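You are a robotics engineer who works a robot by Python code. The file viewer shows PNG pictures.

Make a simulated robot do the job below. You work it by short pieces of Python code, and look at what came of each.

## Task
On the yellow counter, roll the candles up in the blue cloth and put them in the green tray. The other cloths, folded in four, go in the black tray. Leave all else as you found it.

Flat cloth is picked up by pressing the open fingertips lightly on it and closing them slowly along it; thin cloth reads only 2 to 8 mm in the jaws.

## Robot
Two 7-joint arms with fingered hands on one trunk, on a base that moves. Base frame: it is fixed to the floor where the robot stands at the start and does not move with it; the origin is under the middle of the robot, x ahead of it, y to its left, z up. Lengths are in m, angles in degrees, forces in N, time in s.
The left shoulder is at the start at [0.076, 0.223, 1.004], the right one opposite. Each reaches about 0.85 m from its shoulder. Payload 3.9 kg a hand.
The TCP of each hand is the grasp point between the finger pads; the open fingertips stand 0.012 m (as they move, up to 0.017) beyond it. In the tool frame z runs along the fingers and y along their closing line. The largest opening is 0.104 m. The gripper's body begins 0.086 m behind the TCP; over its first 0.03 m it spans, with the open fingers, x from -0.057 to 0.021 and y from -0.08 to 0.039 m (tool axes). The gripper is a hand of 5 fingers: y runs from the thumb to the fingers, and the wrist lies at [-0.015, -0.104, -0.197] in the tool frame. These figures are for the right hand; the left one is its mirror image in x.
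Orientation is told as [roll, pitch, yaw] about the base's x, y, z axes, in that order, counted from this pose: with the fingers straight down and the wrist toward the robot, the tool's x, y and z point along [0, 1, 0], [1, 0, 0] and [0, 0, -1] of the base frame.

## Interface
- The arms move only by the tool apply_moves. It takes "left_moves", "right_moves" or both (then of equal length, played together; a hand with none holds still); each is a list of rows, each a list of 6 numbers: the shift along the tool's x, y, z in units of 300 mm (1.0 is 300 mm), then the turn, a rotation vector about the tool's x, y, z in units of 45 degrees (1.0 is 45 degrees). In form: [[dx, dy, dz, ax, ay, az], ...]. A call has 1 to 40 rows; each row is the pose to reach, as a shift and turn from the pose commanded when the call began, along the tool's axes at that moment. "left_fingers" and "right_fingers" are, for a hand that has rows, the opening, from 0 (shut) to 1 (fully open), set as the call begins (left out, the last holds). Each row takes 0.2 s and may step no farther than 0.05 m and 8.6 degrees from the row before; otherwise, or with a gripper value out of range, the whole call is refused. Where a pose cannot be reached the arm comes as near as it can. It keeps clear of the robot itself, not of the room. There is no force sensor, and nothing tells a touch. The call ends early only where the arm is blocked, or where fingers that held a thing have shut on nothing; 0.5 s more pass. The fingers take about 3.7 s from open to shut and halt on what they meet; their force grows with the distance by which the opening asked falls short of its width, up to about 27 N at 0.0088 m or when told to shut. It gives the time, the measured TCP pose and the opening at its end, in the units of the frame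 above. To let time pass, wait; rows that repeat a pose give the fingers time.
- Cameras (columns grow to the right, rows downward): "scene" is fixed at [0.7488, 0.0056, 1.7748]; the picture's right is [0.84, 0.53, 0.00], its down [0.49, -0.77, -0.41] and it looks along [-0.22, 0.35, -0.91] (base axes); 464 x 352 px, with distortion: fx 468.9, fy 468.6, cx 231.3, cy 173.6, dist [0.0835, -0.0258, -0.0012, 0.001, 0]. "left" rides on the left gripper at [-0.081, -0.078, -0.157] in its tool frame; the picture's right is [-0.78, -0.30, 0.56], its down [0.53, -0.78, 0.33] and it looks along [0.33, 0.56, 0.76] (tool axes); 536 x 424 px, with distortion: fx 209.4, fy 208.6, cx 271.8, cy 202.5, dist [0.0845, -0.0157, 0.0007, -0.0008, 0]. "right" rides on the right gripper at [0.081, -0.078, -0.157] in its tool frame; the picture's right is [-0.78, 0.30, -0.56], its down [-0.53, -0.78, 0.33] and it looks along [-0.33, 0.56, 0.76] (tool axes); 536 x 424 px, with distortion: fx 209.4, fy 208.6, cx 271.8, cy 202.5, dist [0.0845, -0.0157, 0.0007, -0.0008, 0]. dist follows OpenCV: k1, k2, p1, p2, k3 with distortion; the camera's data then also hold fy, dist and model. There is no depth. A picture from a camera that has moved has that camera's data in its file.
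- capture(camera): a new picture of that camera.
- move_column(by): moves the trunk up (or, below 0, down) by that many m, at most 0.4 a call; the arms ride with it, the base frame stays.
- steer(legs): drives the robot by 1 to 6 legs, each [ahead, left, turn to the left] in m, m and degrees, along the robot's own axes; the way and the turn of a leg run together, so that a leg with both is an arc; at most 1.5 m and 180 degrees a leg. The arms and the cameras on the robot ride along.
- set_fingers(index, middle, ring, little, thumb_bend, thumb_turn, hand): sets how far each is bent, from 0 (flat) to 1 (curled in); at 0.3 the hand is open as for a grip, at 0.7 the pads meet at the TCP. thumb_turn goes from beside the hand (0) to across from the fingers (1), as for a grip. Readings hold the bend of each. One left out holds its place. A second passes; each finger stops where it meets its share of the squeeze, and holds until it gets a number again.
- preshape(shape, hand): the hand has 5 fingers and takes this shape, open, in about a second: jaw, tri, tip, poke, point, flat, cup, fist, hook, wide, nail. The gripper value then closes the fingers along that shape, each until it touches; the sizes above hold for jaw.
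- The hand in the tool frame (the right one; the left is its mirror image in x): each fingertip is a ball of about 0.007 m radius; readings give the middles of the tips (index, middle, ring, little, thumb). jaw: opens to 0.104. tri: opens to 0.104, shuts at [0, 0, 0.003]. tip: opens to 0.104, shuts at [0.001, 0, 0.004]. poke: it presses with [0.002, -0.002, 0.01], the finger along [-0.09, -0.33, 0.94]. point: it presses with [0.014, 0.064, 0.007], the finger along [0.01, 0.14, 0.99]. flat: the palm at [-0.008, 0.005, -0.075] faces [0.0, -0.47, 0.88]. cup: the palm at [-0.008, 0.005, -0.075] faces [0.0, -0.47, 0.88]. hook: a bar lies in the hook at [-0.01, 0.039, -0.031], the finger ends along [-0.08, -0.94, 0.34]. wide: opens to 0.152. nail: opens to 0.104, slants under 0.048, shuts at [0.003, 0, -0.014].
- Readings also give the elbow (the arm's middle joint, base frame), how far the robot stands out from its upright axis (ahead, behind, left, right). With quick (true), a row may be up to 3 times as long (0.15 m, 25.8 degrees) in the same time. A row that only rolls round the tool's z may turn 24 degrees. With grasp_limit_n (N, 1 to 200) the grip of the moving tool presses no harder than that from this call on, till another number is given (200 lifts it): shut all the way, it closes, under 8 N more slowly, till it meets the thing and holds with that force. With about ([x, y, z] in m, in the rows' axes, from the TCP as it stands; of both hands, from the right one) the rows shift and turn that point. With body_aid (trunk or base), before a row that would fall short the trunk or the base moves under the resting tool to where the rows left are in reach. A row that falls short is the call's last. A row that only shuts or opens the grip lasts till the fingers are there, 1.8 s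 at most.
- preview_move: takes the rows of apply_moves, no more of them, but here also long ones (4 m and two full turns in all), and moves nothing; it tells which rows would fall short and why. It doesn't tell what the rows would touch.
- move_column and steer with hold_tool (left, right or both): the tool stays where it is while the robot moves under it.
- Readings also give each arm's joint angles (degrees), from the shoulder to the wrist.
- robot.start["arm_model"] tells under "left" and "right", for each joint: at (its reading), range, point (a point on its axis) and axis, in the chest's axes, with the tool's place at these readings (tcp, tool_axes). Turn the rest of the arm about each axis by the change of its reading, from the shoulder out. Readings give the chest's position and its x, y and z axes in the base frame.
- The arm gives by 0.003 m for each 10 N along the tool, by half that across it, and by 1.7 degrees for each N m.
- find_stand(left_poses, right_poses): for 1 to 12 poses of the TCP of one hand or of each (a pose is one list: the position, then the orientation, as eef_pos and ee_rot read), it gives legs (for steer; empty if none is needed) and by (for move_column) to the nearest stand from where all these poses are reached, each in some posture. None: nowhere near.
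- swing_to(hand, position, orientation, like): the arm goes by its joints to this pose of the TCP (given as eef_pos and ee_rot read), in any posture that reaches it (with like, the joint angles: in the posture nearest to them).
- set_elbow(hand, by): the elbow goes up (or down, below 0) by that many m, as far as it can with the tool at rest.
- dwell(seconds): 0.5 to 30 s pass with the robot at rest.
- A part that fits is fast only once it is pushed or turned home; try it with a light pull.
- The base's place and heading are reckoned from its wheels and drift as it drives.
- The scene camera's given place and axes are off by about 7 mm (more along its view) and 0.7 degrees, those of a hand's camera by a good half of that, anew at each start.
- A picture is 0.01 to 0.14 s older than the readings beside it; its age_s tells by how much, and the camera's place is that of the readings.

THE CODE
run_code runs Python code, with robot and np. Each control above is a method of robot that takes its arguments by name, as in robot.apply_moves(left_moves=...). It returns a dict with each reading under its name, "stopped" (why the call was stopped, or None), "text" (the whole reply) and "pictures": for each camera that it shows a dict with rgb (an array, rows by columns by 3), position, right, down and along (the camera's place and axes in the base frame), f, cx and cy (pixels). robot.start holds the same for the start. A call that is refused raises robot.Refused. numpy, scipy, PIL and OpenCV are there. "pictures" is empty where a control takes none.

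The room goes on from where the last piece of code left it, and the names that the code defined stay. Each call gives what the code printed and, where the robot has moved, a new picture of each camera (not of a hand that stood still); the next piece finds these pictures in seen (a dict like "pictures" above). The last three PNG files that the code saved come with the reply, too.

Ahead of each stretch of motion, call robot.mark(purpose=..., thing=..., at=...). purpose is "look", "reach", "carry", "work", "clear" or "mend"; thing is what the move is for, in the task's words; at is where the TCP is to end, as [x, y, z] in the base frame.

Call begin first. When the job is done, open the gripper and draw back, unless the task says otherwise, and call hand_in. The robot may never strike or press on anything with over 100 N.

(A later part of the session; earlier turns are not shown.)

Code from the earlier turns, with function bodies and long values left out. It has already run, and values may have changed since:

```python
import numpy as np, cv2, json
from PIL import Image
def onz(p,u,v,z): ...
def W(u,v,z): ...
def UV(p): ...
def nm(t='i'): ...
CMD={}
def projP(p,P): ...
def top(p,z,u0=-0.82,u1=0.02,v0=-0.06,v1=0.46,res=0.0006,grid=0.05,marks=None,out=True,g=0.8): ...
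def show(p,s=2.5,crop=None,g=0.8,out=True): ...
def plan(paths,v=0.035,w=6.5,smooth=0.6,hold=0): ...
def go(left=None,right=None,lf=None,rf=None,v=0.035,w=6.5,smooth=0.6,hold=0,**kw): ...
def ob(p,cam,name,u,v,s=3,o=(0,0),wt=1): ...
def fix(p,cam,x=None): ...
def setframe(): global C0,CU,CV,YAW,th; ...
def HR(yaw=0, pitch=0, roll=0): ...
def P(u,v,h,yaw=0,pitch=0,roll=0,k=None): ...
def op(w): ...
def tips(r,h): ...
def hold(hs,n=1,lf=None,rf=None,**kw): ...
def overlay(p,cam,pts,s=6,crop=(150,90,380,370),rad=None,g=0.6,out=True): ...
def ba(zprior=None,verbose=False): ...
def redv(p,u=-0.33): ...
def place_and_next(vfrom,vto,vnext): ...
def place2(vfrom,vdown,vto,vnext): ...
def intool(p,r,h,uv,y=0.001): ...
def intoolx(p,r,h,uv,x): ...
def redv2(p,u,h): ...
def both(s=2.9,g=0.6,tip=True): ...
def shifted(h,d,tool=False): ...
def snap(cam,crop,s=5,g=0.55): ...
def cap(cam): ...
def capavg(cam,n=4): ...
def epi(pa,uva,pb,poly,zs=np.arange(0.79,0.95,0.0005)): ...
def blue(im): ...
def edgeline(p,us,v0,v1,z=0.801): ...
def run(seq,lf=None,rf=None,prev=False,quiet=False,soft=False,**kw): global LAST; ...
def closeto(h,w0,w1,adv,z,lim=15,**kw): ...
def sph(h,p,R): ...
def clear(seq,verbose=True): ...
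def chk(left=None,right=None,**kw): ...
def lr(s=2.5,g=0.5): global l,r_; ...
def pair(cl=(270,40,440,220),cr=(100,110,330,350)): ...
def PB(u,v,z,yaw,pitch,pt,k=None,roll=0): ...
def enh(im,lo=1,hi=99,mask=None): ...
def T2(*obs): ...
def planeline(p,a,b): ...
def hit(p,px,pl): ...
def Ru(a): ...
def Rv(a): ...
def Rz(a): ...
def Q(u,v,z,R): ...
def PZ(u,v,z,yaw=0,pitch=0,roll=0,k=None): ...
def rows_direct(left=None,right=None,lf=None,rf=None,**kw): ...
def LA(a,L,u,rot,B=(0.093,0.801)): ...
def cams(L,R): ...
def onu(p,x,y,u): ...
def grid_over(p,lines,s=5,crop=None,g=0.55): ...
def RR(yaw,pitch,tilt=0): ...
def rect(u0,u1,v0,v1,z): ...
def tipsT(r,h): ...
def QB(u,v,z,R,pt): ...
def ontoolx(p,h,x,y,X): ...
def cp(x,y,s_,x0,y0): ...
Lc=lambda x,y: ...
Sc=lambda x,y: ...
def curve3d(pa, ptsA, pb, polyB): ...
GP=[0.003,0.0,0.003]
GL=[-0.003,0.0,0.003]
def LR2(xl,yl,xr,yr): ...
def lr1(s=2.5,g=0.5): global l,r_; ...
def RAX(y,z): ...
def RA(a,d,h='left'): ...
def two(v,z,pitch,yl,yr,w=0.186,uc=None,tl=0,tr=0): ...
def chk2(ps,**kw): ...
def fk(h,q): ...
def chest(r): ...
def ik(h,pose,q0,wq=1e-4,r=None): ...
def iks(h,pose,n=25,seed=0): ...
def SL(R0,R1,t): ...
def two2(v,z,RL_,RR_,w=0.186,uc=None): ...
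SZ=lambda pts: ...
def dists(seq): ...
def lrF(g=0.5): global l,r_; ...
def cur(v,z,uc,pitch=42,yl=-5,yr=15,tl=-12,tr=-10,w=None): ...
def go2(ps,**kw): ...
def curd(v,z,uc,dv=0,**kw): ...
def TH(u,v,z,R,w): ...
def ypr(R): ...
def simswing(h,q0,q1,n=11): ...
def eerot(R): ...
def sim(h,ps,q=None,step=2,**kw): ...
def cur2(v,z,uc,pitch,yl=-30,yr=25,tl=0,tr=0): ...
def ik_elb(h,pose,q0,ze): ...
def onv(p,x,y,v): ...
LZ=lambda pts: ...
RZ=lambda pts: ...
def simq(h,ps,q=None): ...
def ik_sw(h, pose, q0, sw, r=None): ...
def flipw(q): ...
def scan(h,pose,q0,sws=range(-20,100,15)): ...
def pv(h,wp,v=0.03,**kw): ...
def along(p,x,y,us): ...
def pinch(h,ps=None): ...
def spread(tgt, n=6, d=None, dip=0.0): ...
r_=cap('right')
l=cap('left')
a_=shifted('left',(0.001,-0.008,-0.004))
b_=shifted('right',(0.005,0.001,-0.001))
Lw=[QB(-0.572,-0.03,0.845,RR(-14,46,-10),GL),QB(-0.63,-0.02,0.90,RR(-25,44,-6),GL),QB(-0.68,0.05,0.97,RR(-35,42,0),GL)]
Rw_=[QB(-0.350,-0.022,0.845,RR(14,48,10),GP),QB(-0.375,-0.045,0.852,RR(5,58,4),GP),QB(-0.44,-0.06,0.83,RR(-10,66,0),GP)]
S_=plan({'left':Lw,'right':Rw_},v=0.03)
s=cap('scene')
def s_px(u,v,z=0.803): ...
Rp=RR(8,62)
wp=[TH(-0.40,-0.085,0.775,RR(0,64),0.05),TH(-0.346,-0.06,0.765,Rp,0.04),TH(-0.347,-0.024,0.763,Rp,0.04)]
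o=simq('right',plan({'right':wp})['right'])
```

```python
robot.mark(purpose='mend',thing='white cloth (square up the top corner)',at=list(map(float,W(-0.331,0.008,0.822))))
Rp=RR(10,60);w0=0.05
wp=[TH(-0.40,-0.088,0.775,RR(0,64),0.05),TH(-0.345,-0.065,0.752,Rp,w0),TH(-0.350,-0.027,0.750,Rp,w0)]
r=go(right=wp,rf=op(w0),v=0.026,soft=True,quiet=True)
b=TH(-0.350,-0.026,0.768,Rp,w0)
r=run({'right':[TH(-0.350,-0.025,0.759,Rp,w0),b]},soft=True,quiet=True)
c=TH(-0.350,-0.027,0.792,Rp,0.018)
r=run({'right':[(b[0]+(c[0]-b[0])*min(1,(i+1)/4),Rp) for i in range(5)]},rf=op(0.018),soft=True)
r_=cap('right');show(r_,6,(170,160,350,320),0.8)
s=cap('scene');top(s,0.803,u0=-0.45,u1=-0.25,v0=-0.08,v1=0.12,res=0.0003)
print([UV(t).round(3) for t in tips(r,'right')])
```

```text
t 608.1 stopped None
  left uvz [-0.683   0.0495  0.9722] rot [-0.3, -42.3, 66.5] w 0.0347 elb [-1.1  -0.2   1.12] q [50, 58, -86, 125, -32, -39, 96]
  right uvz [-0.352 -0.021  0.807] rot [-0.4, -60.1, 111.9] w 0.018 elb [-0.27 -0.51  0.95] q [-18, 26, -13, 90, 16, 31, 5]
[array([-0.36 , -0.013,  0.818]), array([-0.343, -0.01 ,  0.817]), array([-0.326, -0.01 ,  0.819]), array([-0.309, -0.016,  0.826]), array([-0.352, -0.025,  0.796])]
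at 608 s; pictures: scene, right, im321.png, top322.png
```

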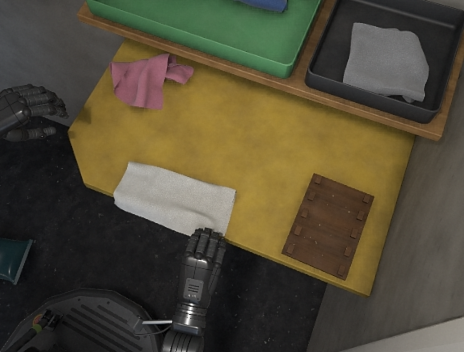

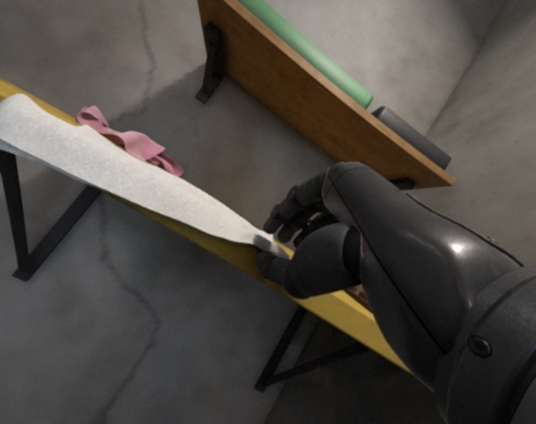

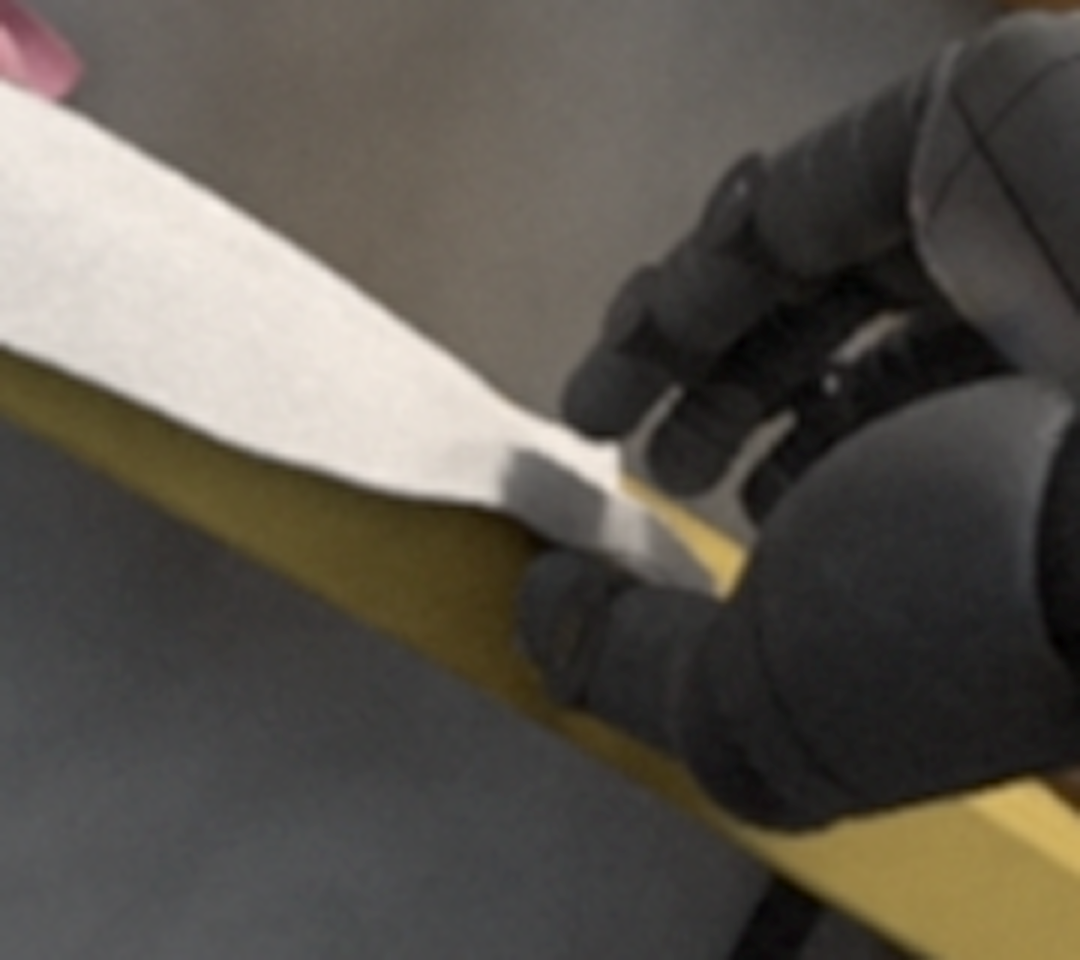

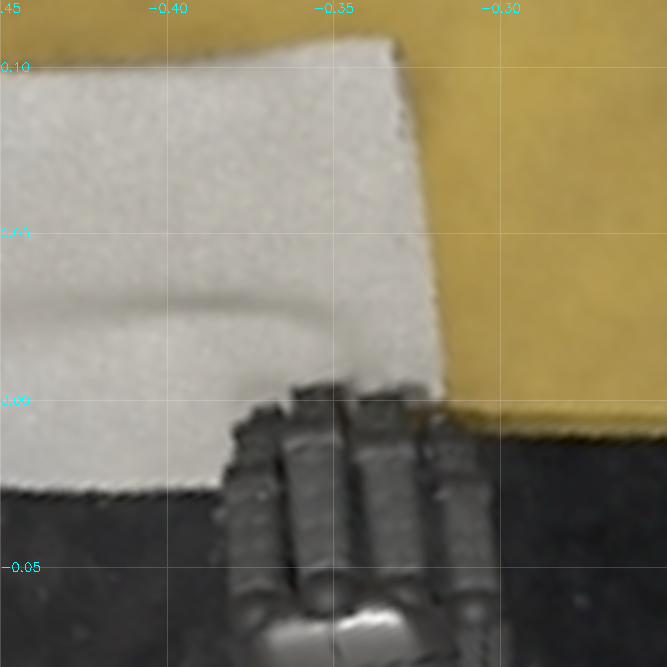

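```python
r=hold(['right'],5,rf=0,soft=True,quiet=True,grasp_limit_n=15)
r_=cap('right');a=show(r_,5,(170,160,350,320),0.8,False)
p0=pinch('right');print(p0)
wp=[QB(p0[0]+0.005,p0[1]+0.014,0.84,RR(10,56),GP),QB(p0[0]+0.014,p0[1]+0.062,0.862,RR(12,48),GP)]
r=go(right=wp,v=0.018,soft=True)
r_=cap('right');Image.fromarray(np.hstack([a,show(r_,5,(130,160,310,320),0.8,False)])).save(nm())
s=cap('scene');top(s,0.803,u0=-0.62,u1=-0.25,v0=-0.08,v1=0.17,res=0.0004)
l=cap('left');show(l,4,(336,100,536,350),0.9)
```

```text
[-0.3544 -0.0192  0.8067]
t 612.7 stopped None
  left uvz [-0.6829  0.0497  0.972 ] rot [-0.3, -42.3, 66.5] w 0.0347 elb [-1.1  -0.2   1.12] q [50, 58, -86, 125, -32, -39, 96]
  right uvz [-0.3383  0.0413  0.8632] rot [0.0, -48.3, 113.2] w 0.0 elb [-0.23 -0.46  0.97] q [-9, 33, -13, 102, 20, 1, 9]
at 613 s; pictures: scene, right, i323.png, top324.png, im325.png
```

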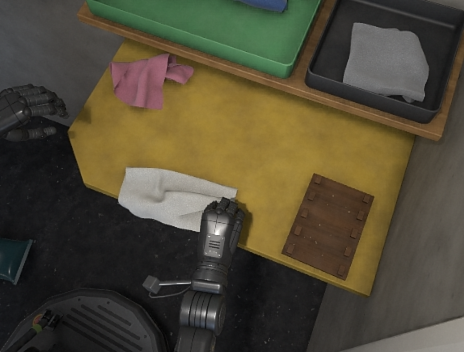

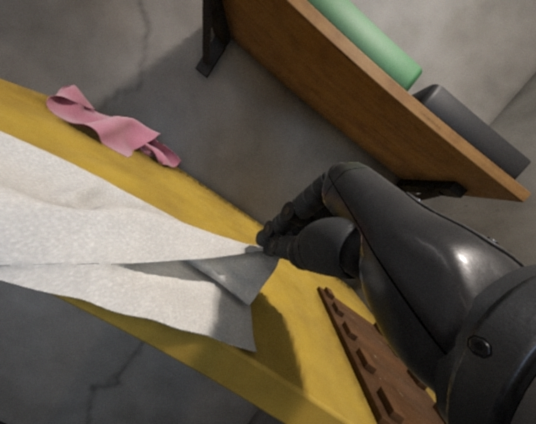

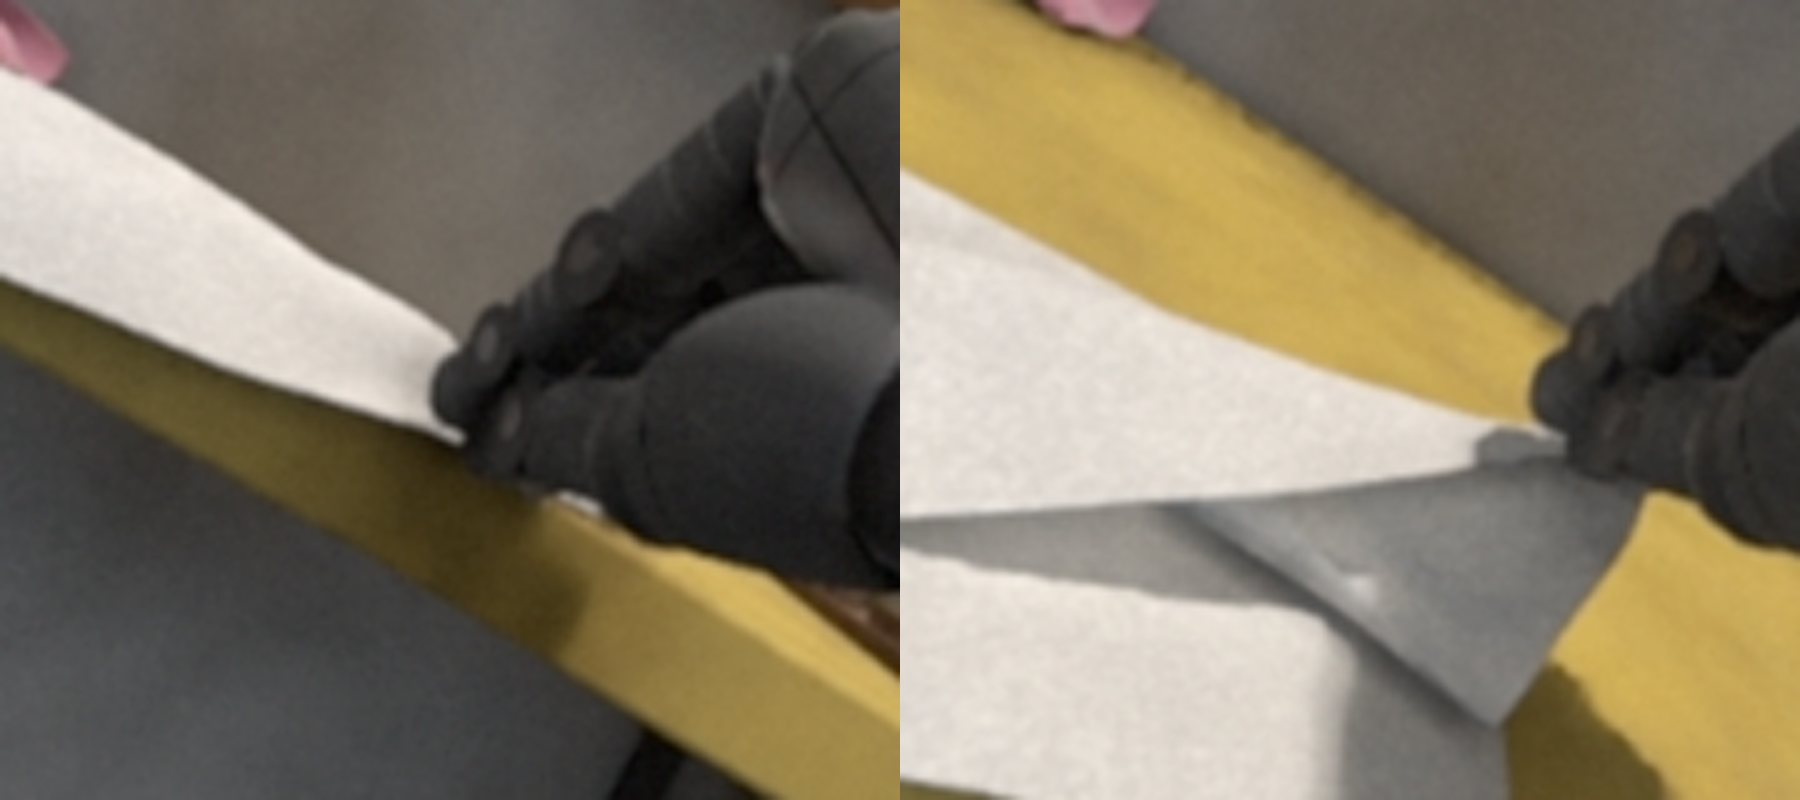

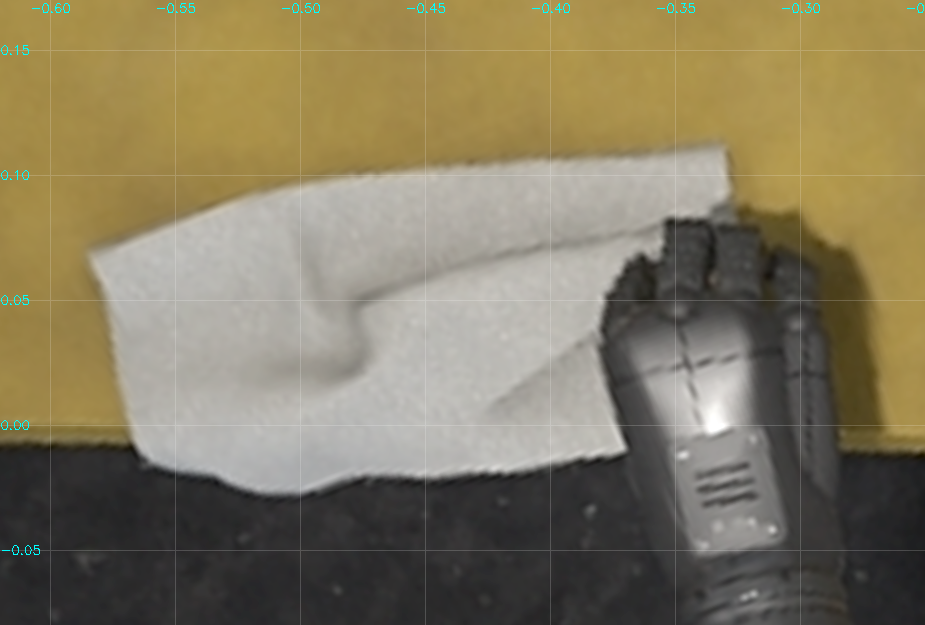

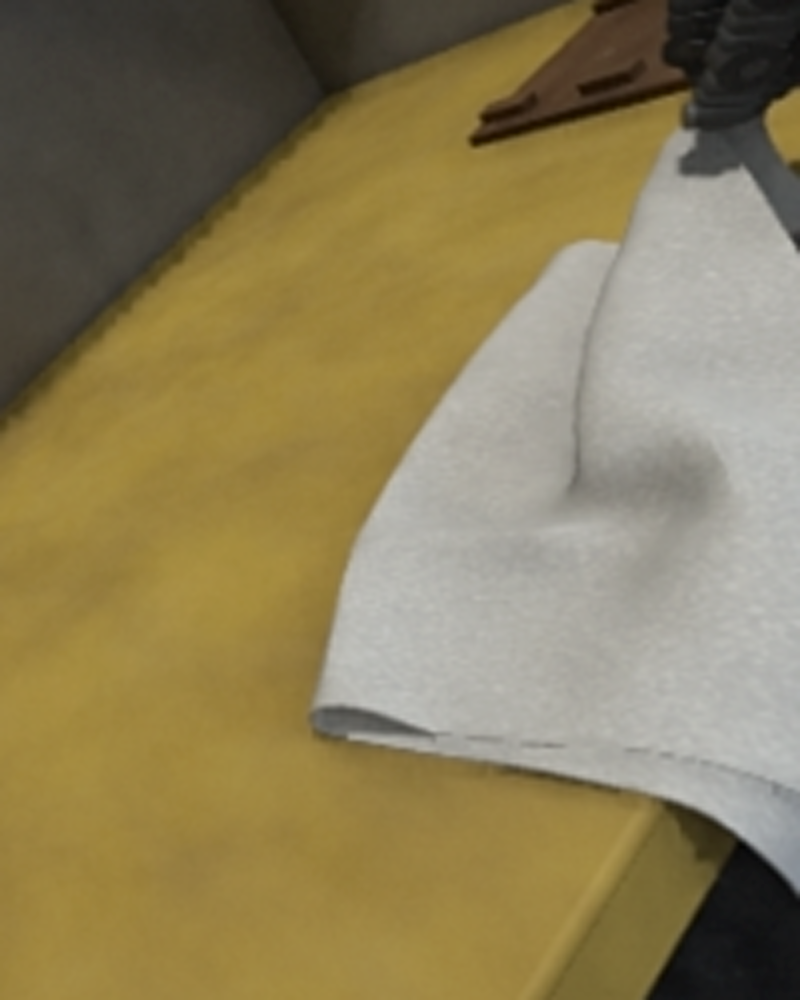

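```python
c=UV(onz(r_,253.5,350,0.802));print('lower corner',c)
wp=[QB(c[0]-0.018,c[1]+0.016,0.845,RR(12,50),GP),QB(c[0]-0.017,c[1]+0.008,0.820,RR(12,52),GP)]
r=go(right=wp,v=0.014,soft=True)
r_=cap('right');show(r_,4,(0,120,330,350),0.9)
s=cap('scene');top(s,0.803,u0=-0.62,u1=-0.25,v0=-0.08,v1=0.17,res=0.0004)
l=cap('left');show(l,4,(336,100,536,350),0.9)
```

```text
lower corner [-0.3153 -0.0034  0.802 ]
t 614.3 stopped None
  left uvz [-0.6829  0.0496  0.9722] rot [-0.2, -42.3, 66.5] w 0.0347 elb [-1.1  -0.2   1.12] q [50, 58, -86, 125, -32, -39, 96]
  right uvz [-0.3297  0.0024  0.8203] rot [0.0, -51.9, 113.3] w 0.0 elb [-0.23 -0.49  0.97] q [-15, 33, -14, 95, 19, 17, 8]
at 614 s; pictures: scene, right, im326.png, top327.png, im328.png
```

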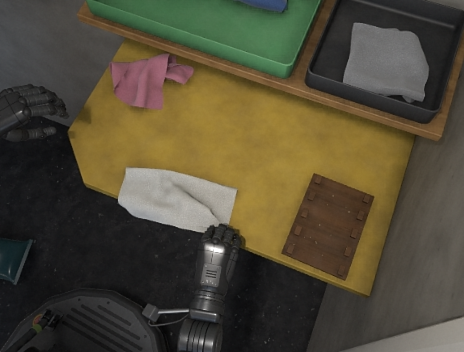

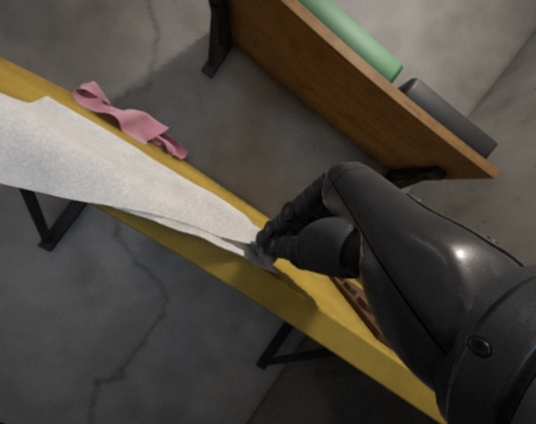

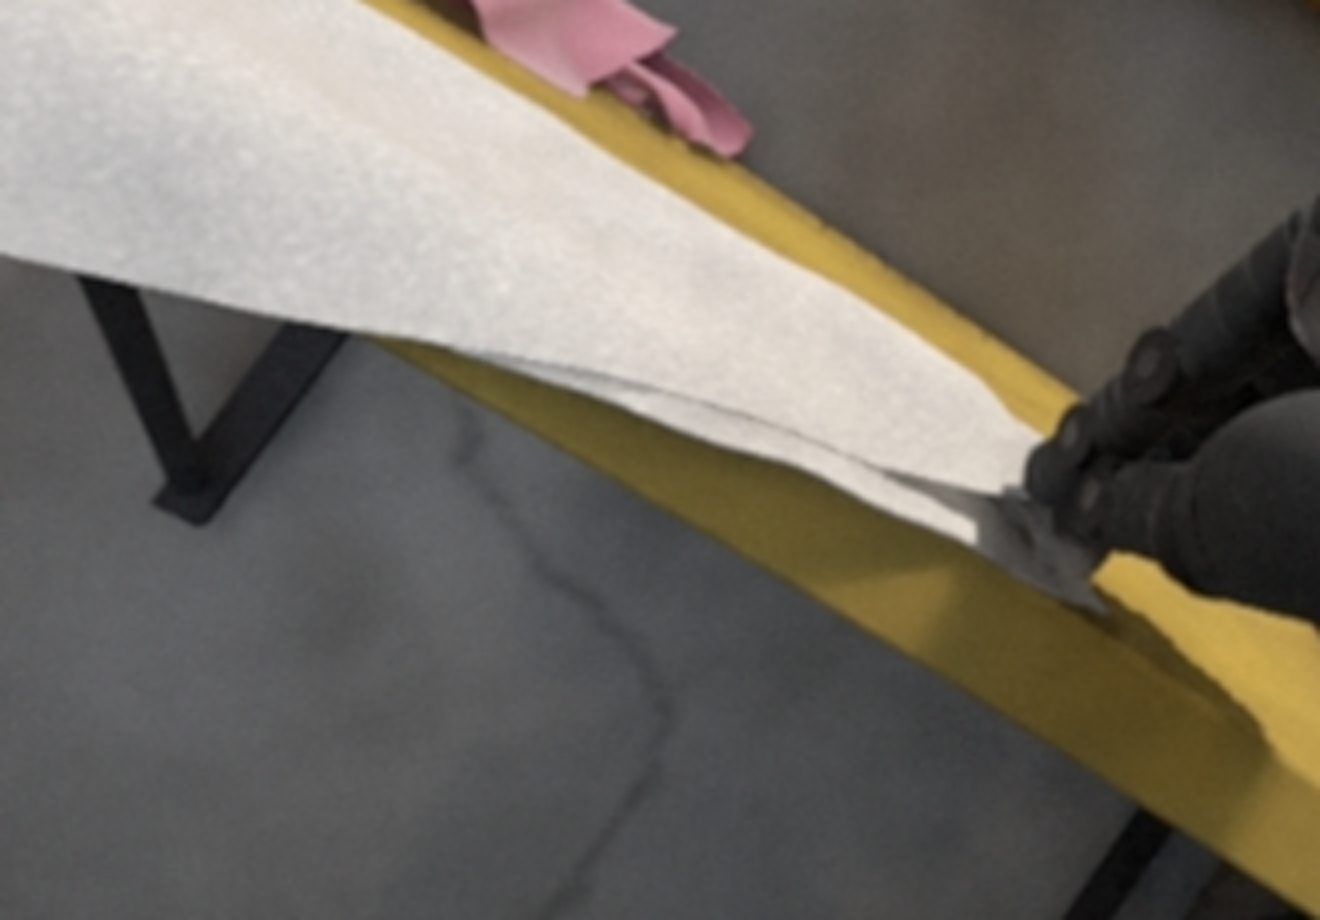

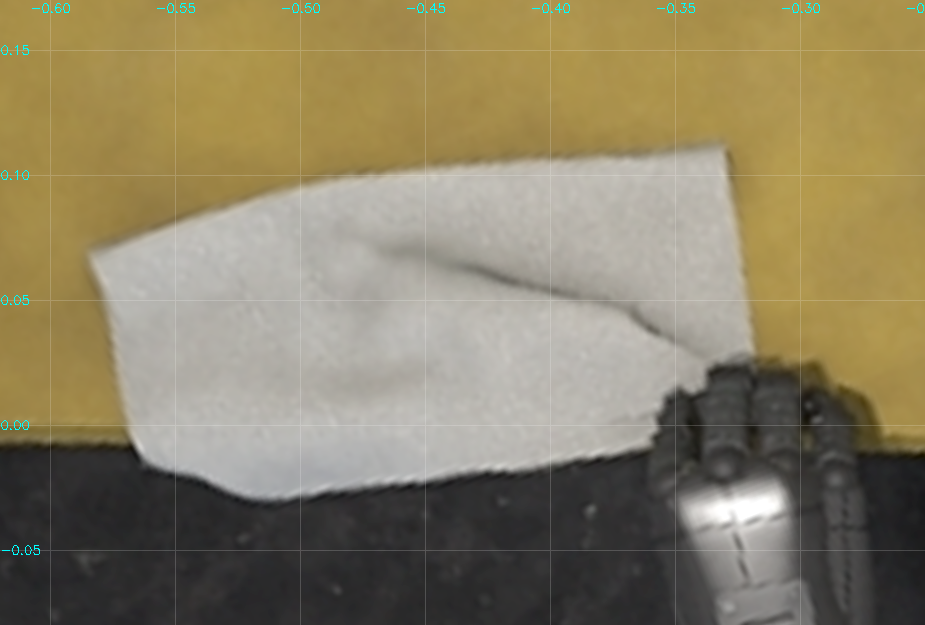

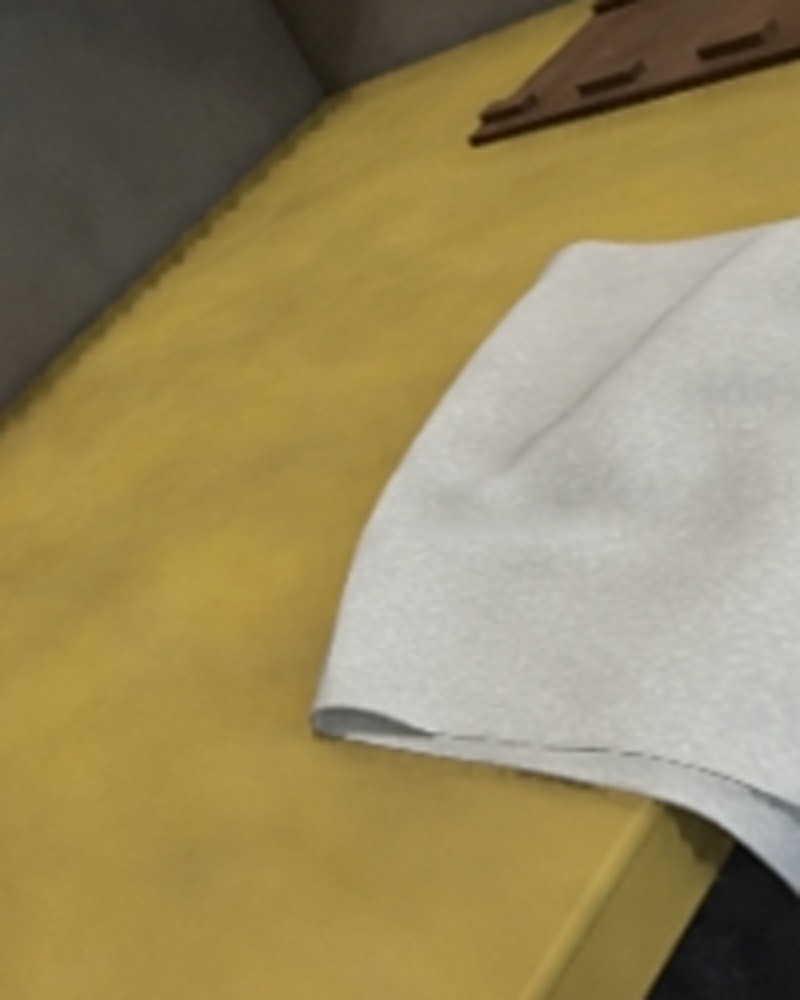

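```python
robot.mark(purpose='reach',thing='white cloth (left end, both layers)',at=list(map(float,W(-0.55,-0.02,0.81))))
r=hold(['right'],3,rf=op(0.062),soft=True,quiet=True)
wp=[QB(-0.33,-0.025,0.84,RR(12,54),GP),QB(-0.36,-0.06,0.845,RR(5,60),GP),QB(-0.45,-0.085,0.815,RR(-12,66),GP)]
r=go(right=wp,v=0.03,soft=True)
q0=np.array(r['right_joint angles'],float)
for yaw in(-38,):
    print(yaw);scan('right',TH(-0.552,-0.012,0.74,RR(yaw,66),0.06),q0,sws=[0,15,30,45,60])
print('now');scan('right',CMD['right'],q0,sws=[0,15,30,45,60])
lr1(g=0.8)
s=cap('scene');top(s,0.803,u0=-0.62,u1=-0.25,v0=-0.08,v1=0.17,res=0.0004)
show(r_,6,(20,150,200,310),0.6)
```

```text
t 618.8 stopped None
  left uvz [-0.684   0.049   0.9723] rot [-0.3, -42.4, 66.5] w 0.0347 elb [-1.1  -0.2   1.12] q [50, 58, -86, 125, -32, -39, 96]
  right uvz [-0.4477 -0.0892  0.8145] rot [-0.9, -66.3, 90.4] w 0.0632 elb [-0.44 -0.57  0.95] q [-31, -4, -11, 93, 16, 44, -24]
-38
  sw 0 [   9  -13  -53   44 -103  -94  120] 0.0 | alt [ 77  94 -59] [-0.48 -0.35  0.93]
  sw 15 [ 14 -10 -66  44 -89 -99 120] 0.0 | alt [ 91  99 -60] [-0.47 -0.33  0.93]
  sw 30 [  19   -8  -79   44  -75 -105  121] 0.0 | alt [105 105 -59] [-0.46 -0.31  0.94]
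  sw 45 [  25   -8  -93   44  -61 -111  123] 0.0 | alt [119 111 -57] [-0.45 -0.28  0.95]
  sw 60 [  30   -9 -106   44  -45 -115  127] 0.0 | alt [135 115 -53] [-0.46 -0.26  0.96]
now
  sw 0 [ -21   17  -37   93 -124  -58  129] 0.0 | alt [ 56  58 -51] [-0.33 -0.53  0.94]
  sw 15 [ -13   24  -50   93 -111  -68  123] 0.0 | alt [ 69  68 -57] [-0.29 -0.49  0.94]
  sw 30 [  -3   30  -66   93 -101  -79  120] 0.0 | alt [ 79  79 -60] [-0.25 -0.45  0.95]
  sw 45 [  8  33 -83  93 -91 -90 118] 0.0 | alt [ 89  90 -61] [-0.24 -0.4   0.96]
  sw 60 [  21   33 -100   93  -81 -102  119] 0.0 | alt [ 99 102 -61] [-0.23 -0.34  0.97]
at 619 s; pictures: scene, right, i329.png, top330.png, im331.png
```

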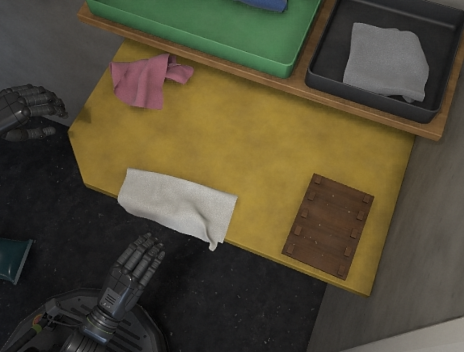

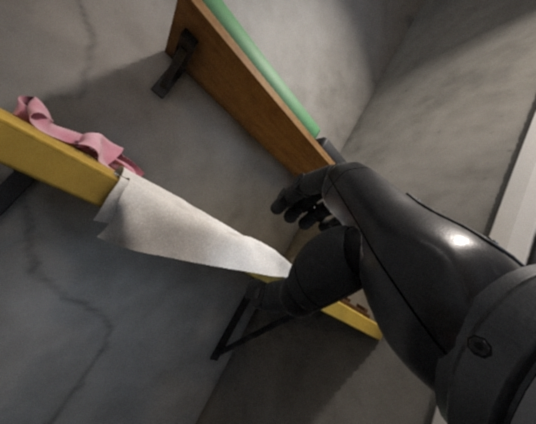

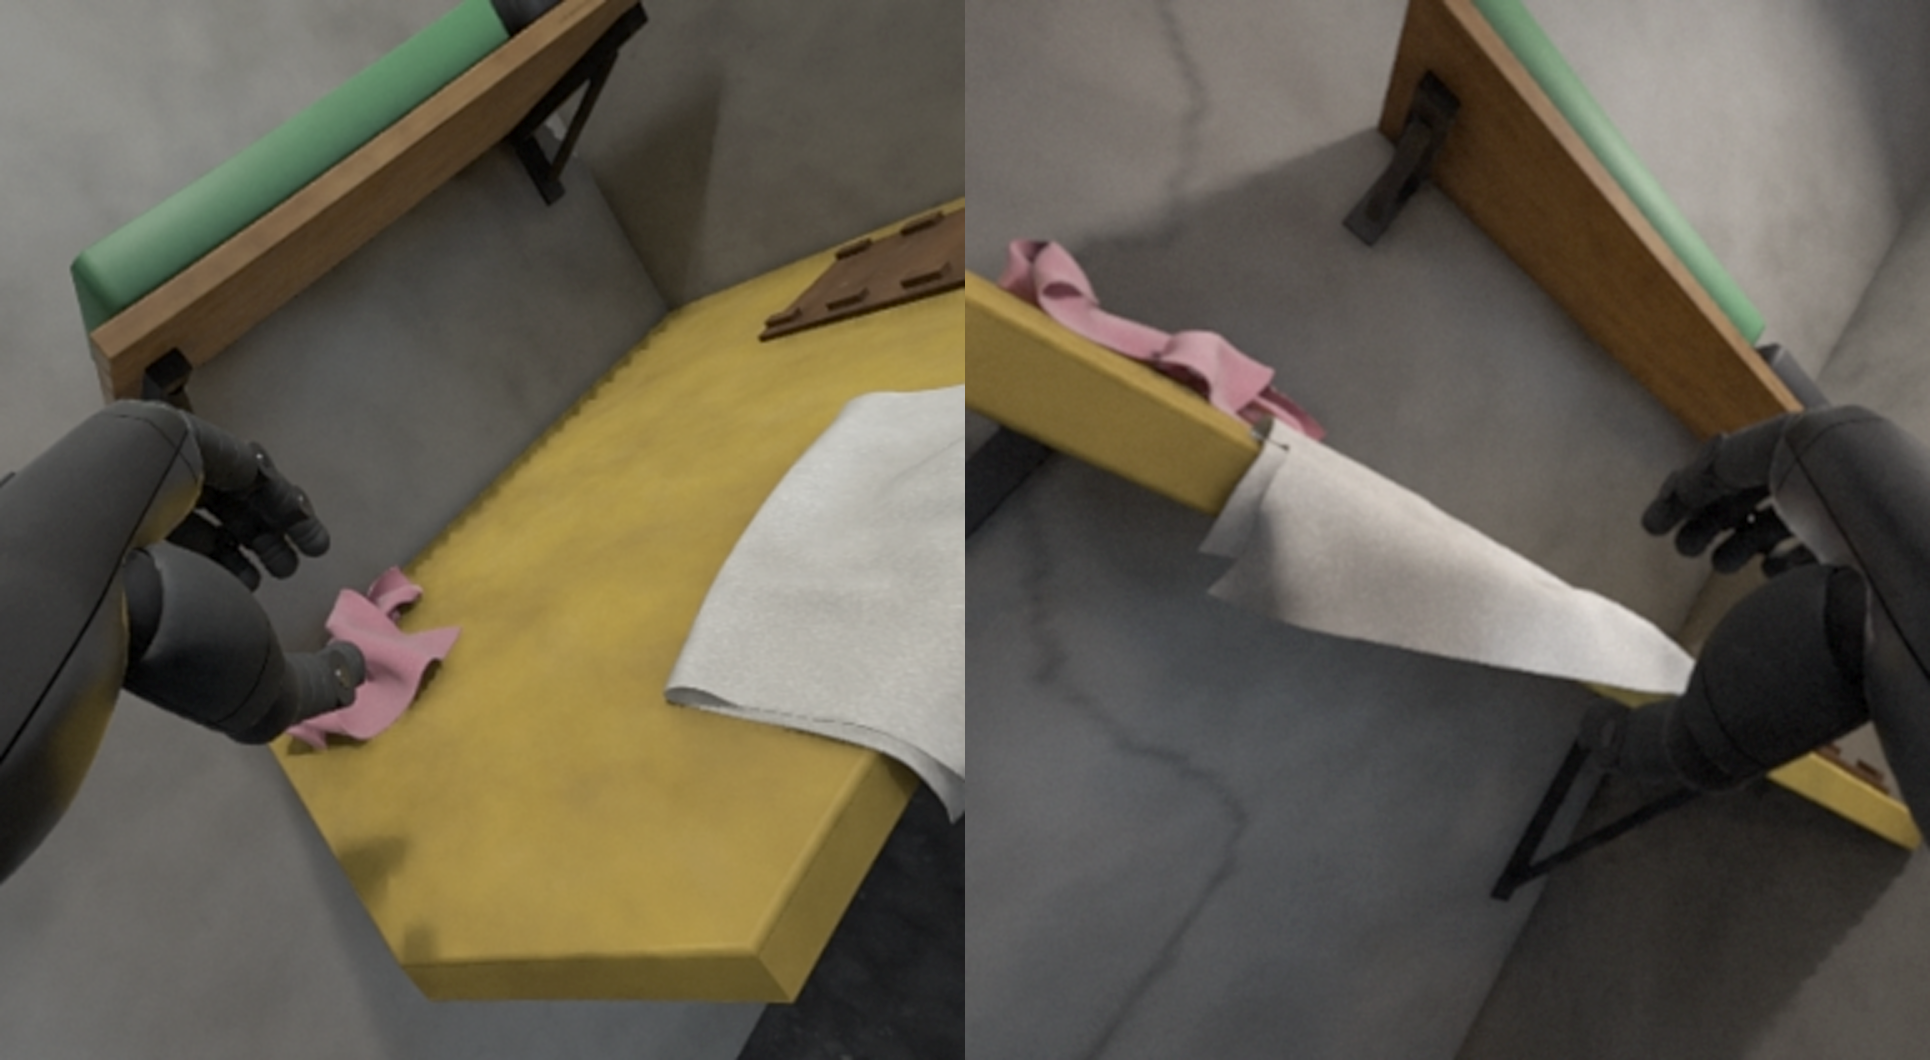

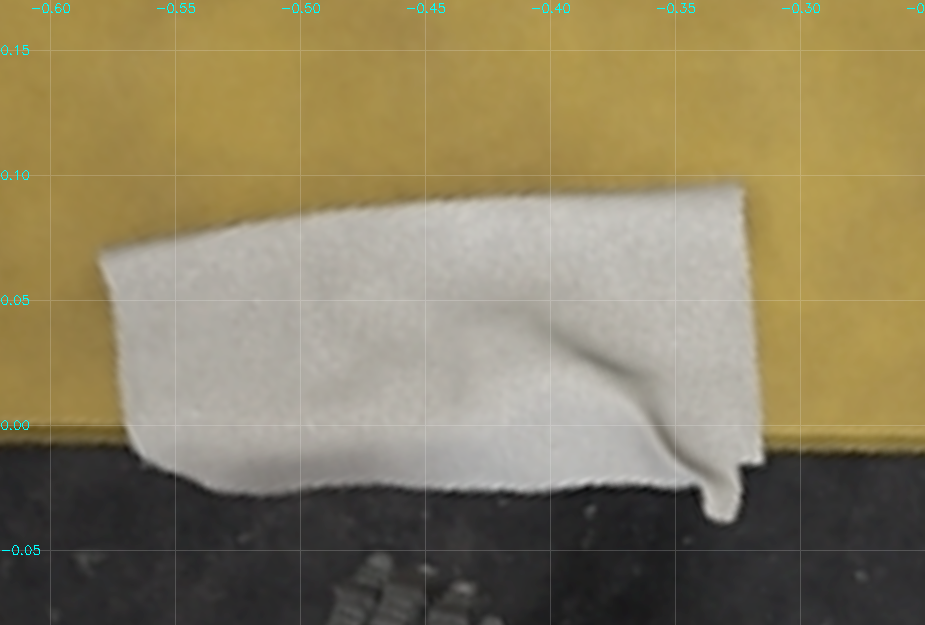

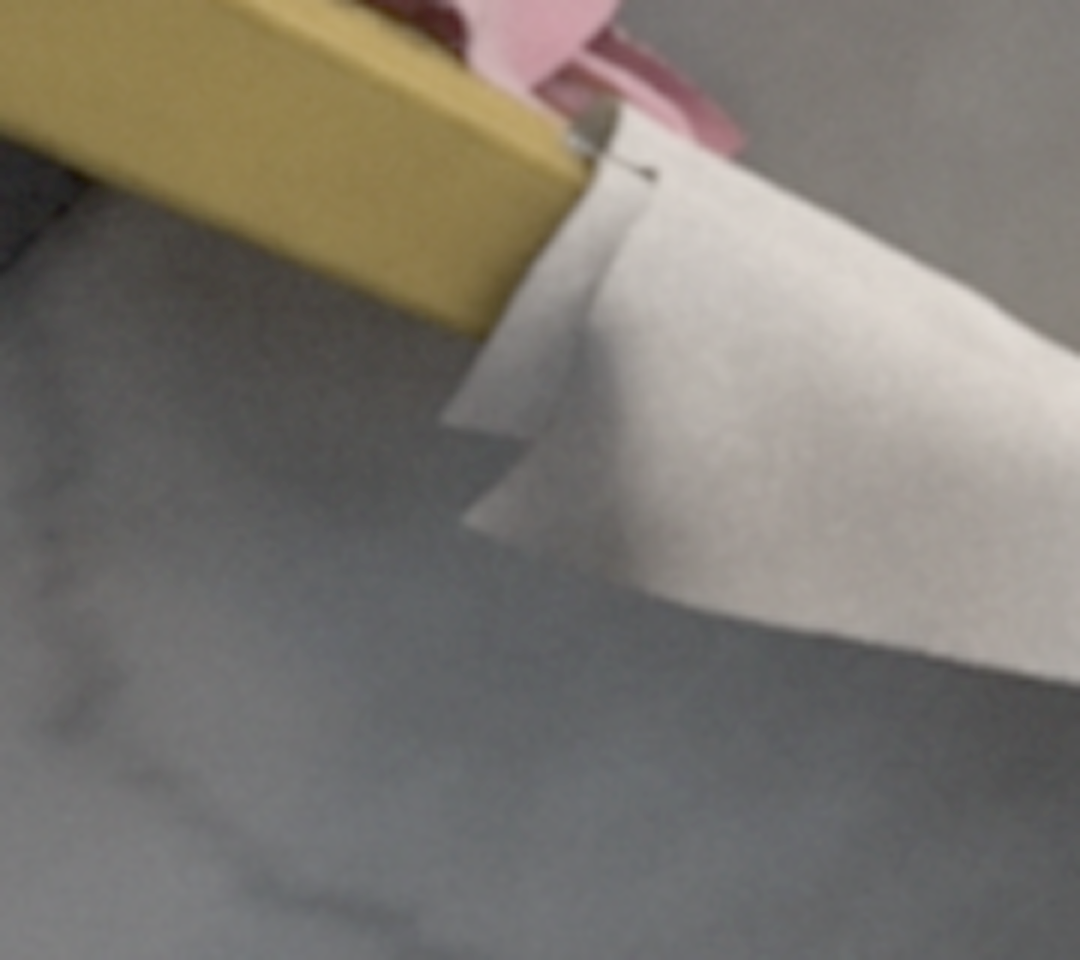

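```python
print('bottom',T2((r_,*cp(442,422,6,20,150)),(l,*cp(952,822,2.5,150,0))))
for v in(-0.03,-0.02,-0.01,0): print(v,onv(r_,*cp(442,422,6,20,150),v),onv(r_,*cp(465,520,6,20,150),v),onv(r_,*cp(650,595,6,20,150),v),onv(r_,*cp(590,320,6,20,150),v))
l=capavg('left',2);show(l,8,(440,260,536,380),0.7)
for yaw,pitch in[(-38,66),(-33,64),(-28,64)]:
    Rp=RR(yaw,pitch)
    wp=[TH(-0.55,-0.065,0.745,Rp,0.062),TH(-0.543,-0.004,0.74,Rp,0.062)]
    print(yaw,pitch,pv('right',wp)[1][:200].replace('\n',' '))
```

```text
bottom (array([-0.5623, -0.0059,  0.7576]), [0.0032, 0.0032])
-0.03 [-0.5651 -0.03    0.761 ] [-0.5564 -0.03    0.751 ] [-0.5336 -0.03    0.7501] [-0.5597 -0.03    0.7797]
-0.02 [-0.565  -0.02    0.7589] [-0.556  -0.02    0.7484] [-0.5321 -0.02    0.7475] [-0.5594 -0.02    0.7785]
-0.01 [-0.565  -0.01    0.7568] [-0.5555 -0.01    0.7458] [-0.5306 -0.01    0.7448] [-0.5591 -0.01    0.7773]
0 [-0.565   0.      0.7546] [-0.5551  0.      0.7432] [-0.5291  0.      0.7422] [-0.5588  0.      0.7761]
-38 66 every row is in reach right 
-33 64 every row is in reach right 
-28 64 every row is in reach right
at 619 s; pictures: scene, im332.png
```

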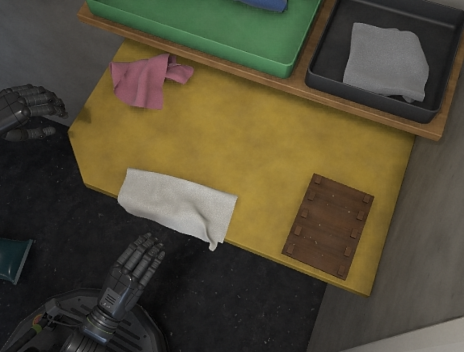

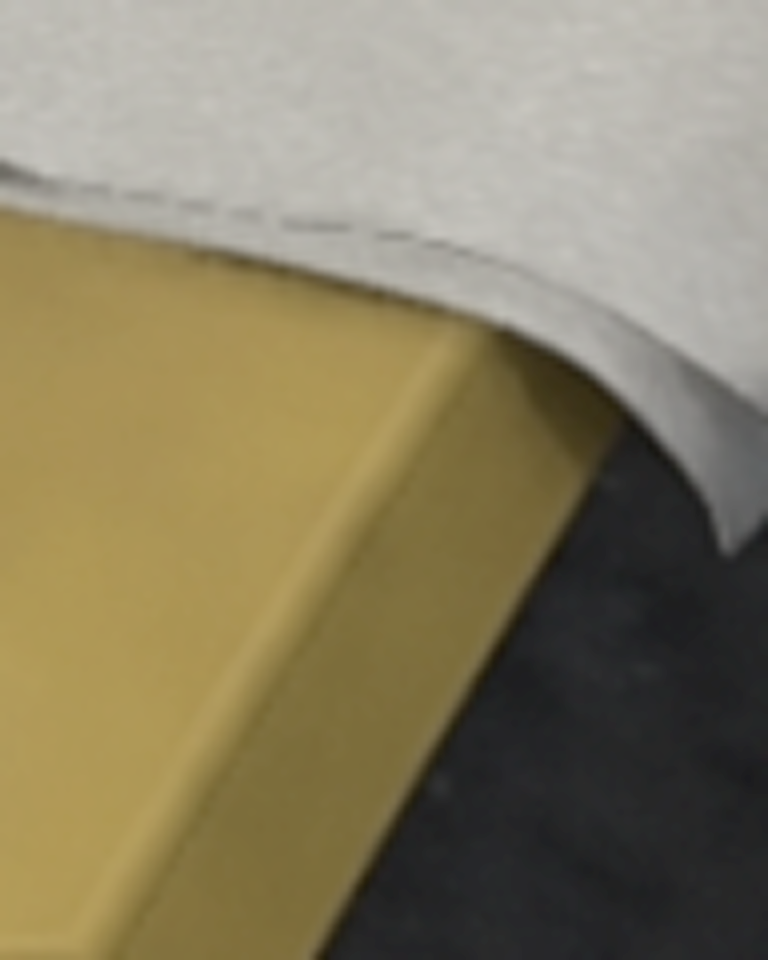

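```python
Rp=RR(-37,66);w0=0.072
wp=[TH(-0.535,-0.085,0.752,RR(-25,66),w0),TH(-0.585,-0.045,0.744,Rp,w0),TH(-0.554,0.003,0.744,Rp,w0)]
t_=pv('right',wp);print(t_)
if 'every' in t_[1]:
    r=go(right=wp,rf=op(w0),v=0.024,soft=True)
    r_=capavg('right',2);show(r_,6,(170,160,350,340),0.6)
    l=capavg('left',2);show(l,6,(416,240,536,400),0.7)
    print([UV(t).round(3) for t in tips(r,'right')])
```

```text
(8, "right hand would fall short: row 6 (row 6: the arm would meet the robot's body; short by 0.007 m and 1.0 degrees; the last pose is in reach with the trunk moved by -0.05 m; with body_aid the robot looks for a place from which the ")
at 619 s; pictures: scene
```

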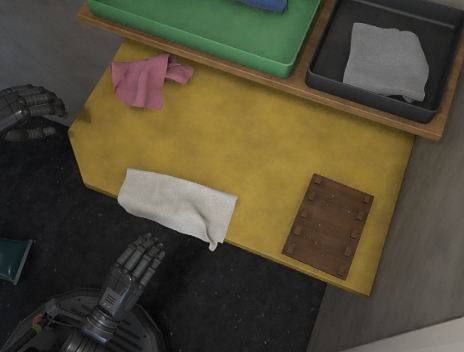

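```python
def mk(yaw,ua,w0=0.074):
    Rp=RR(yaw,66)
    app=[TH(-0.53,-0.08,0.748,RR(-24,66),w0),TH(ua,-0.04,0.737,Rp,w0),TH(-0.554,0.003,0.741,Rp,w0)]
    sw=[TH(-0.548,0.0,0.760,Rp,w0),TH(-0.545,-0.013,0.768,Rp,0.06),TH(-0.545,-0.024,0.778,Rp,0.04),TH(-0.545,-0.033,0.793,Rp,0.02)]
    lift=[QB(-0.53,0.0,0.87,RR(yaw+10,66),GP),QB(-0.50,0.04,0.96,RR(-10,62),GP),QB(-0.47,0.07,1.09,RR(15,55),GP)]
    return app,sw,lift
for yaw,ua in[(-37,-0.572),(-34,-0.57),(-30,-0.568)]:
    app,sw,lift=mk(yaw,ua)
    print(yaw,ua,pv('right',app+sw+lift,v=0.024)[1][:260].replace('\n',' '))
o=simq('right',plan({'right':app+sw+lift})['right'])
for x in o[::2]: print(x[0].round().astype(int),round(x[1],4),x[2].round(2))
```

```text
-37 -0.572 every row is in reach right 
-34 -0.57 every row is in reach right 
-30 -0.568 every row is in reach right 
[-30  -9 -11  90  15  45 -27] 0.0 [-0.47 -0.56  0.95]
[-23 -21 -10  75  14  57 -36] 0.0 [-0.53 -0.51  0.95]
[ -9 -23 -16  57  29  69 -48] 0.0 [-0.54 -0.44  0.94]
[ -9 -23 -16  62  31  65 -51] 0.0 [-0.53 -0.44  0.94]
[-17 -20 -20  80  30  53 -53] 0.0 [-0.52 -0.49  0.94]
[-20 -17 -19  97  33  33 -56] 0.0 [-0.51 -0.5   0.94]
[-19 -21 -12 111  36   9 -60] 0.0 [-0.53 -0.49  0.95]
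[-12 -22  -5 123  22 -20 -43] 0.0 [-0.53 -0.46  0.94]
[  2 -16   2 129  26 -46 -35] 0.0 [-0.49 -0.39  0.93]
at 619 s; pictures: scene
```

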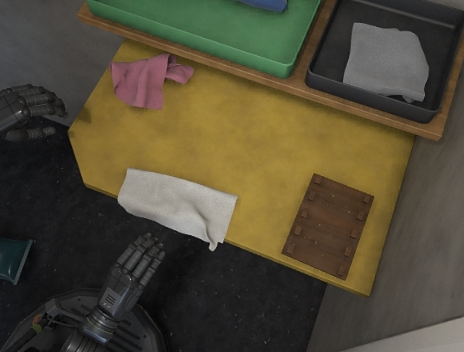

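```python
app,sw,lift=mk(-36,-0.572,0.076);Rp=RR(-36,66);w0=0.076
r=go(right=app,rf=op(w0),v=0.022,soft=True)
r_=capavg('right',2);show(r_,6,(170,160,350,340),0.6)
l=capavg('left',2);show(l,6,(416,240,536,400),0.7)
print([UV(t).round(3) for t in tips(r,'right')])
```

```text
t 623.3 stopped None
  left uvz [-0.6838  0.0501  0.9718] rot [-0.3, -42.3, 66.6] w 0.0347 elb [-1.1  -0.2   1.12] q [50, 58, -86, 125, -32, -39, 96]
  right uvz [-0.5454  0.0165  0.782 ] rot [0.3, -66.5, 65.4] w 0.0769 elb [-0.45 -0.3   0.94] q [21, -7, -81, 45, 105, 103, -60]
[array([-0.537,  0.038,  0.821]), array([-0.523,  0.027,  0.822]), array([-0.512,  0.014,  0.824]), array([-0.507, -0.004,  0.83 ]), array([-0.555,  0.004,  0.739])]
at 623 s; pictures: scene, right, im333.png, im334.png
```

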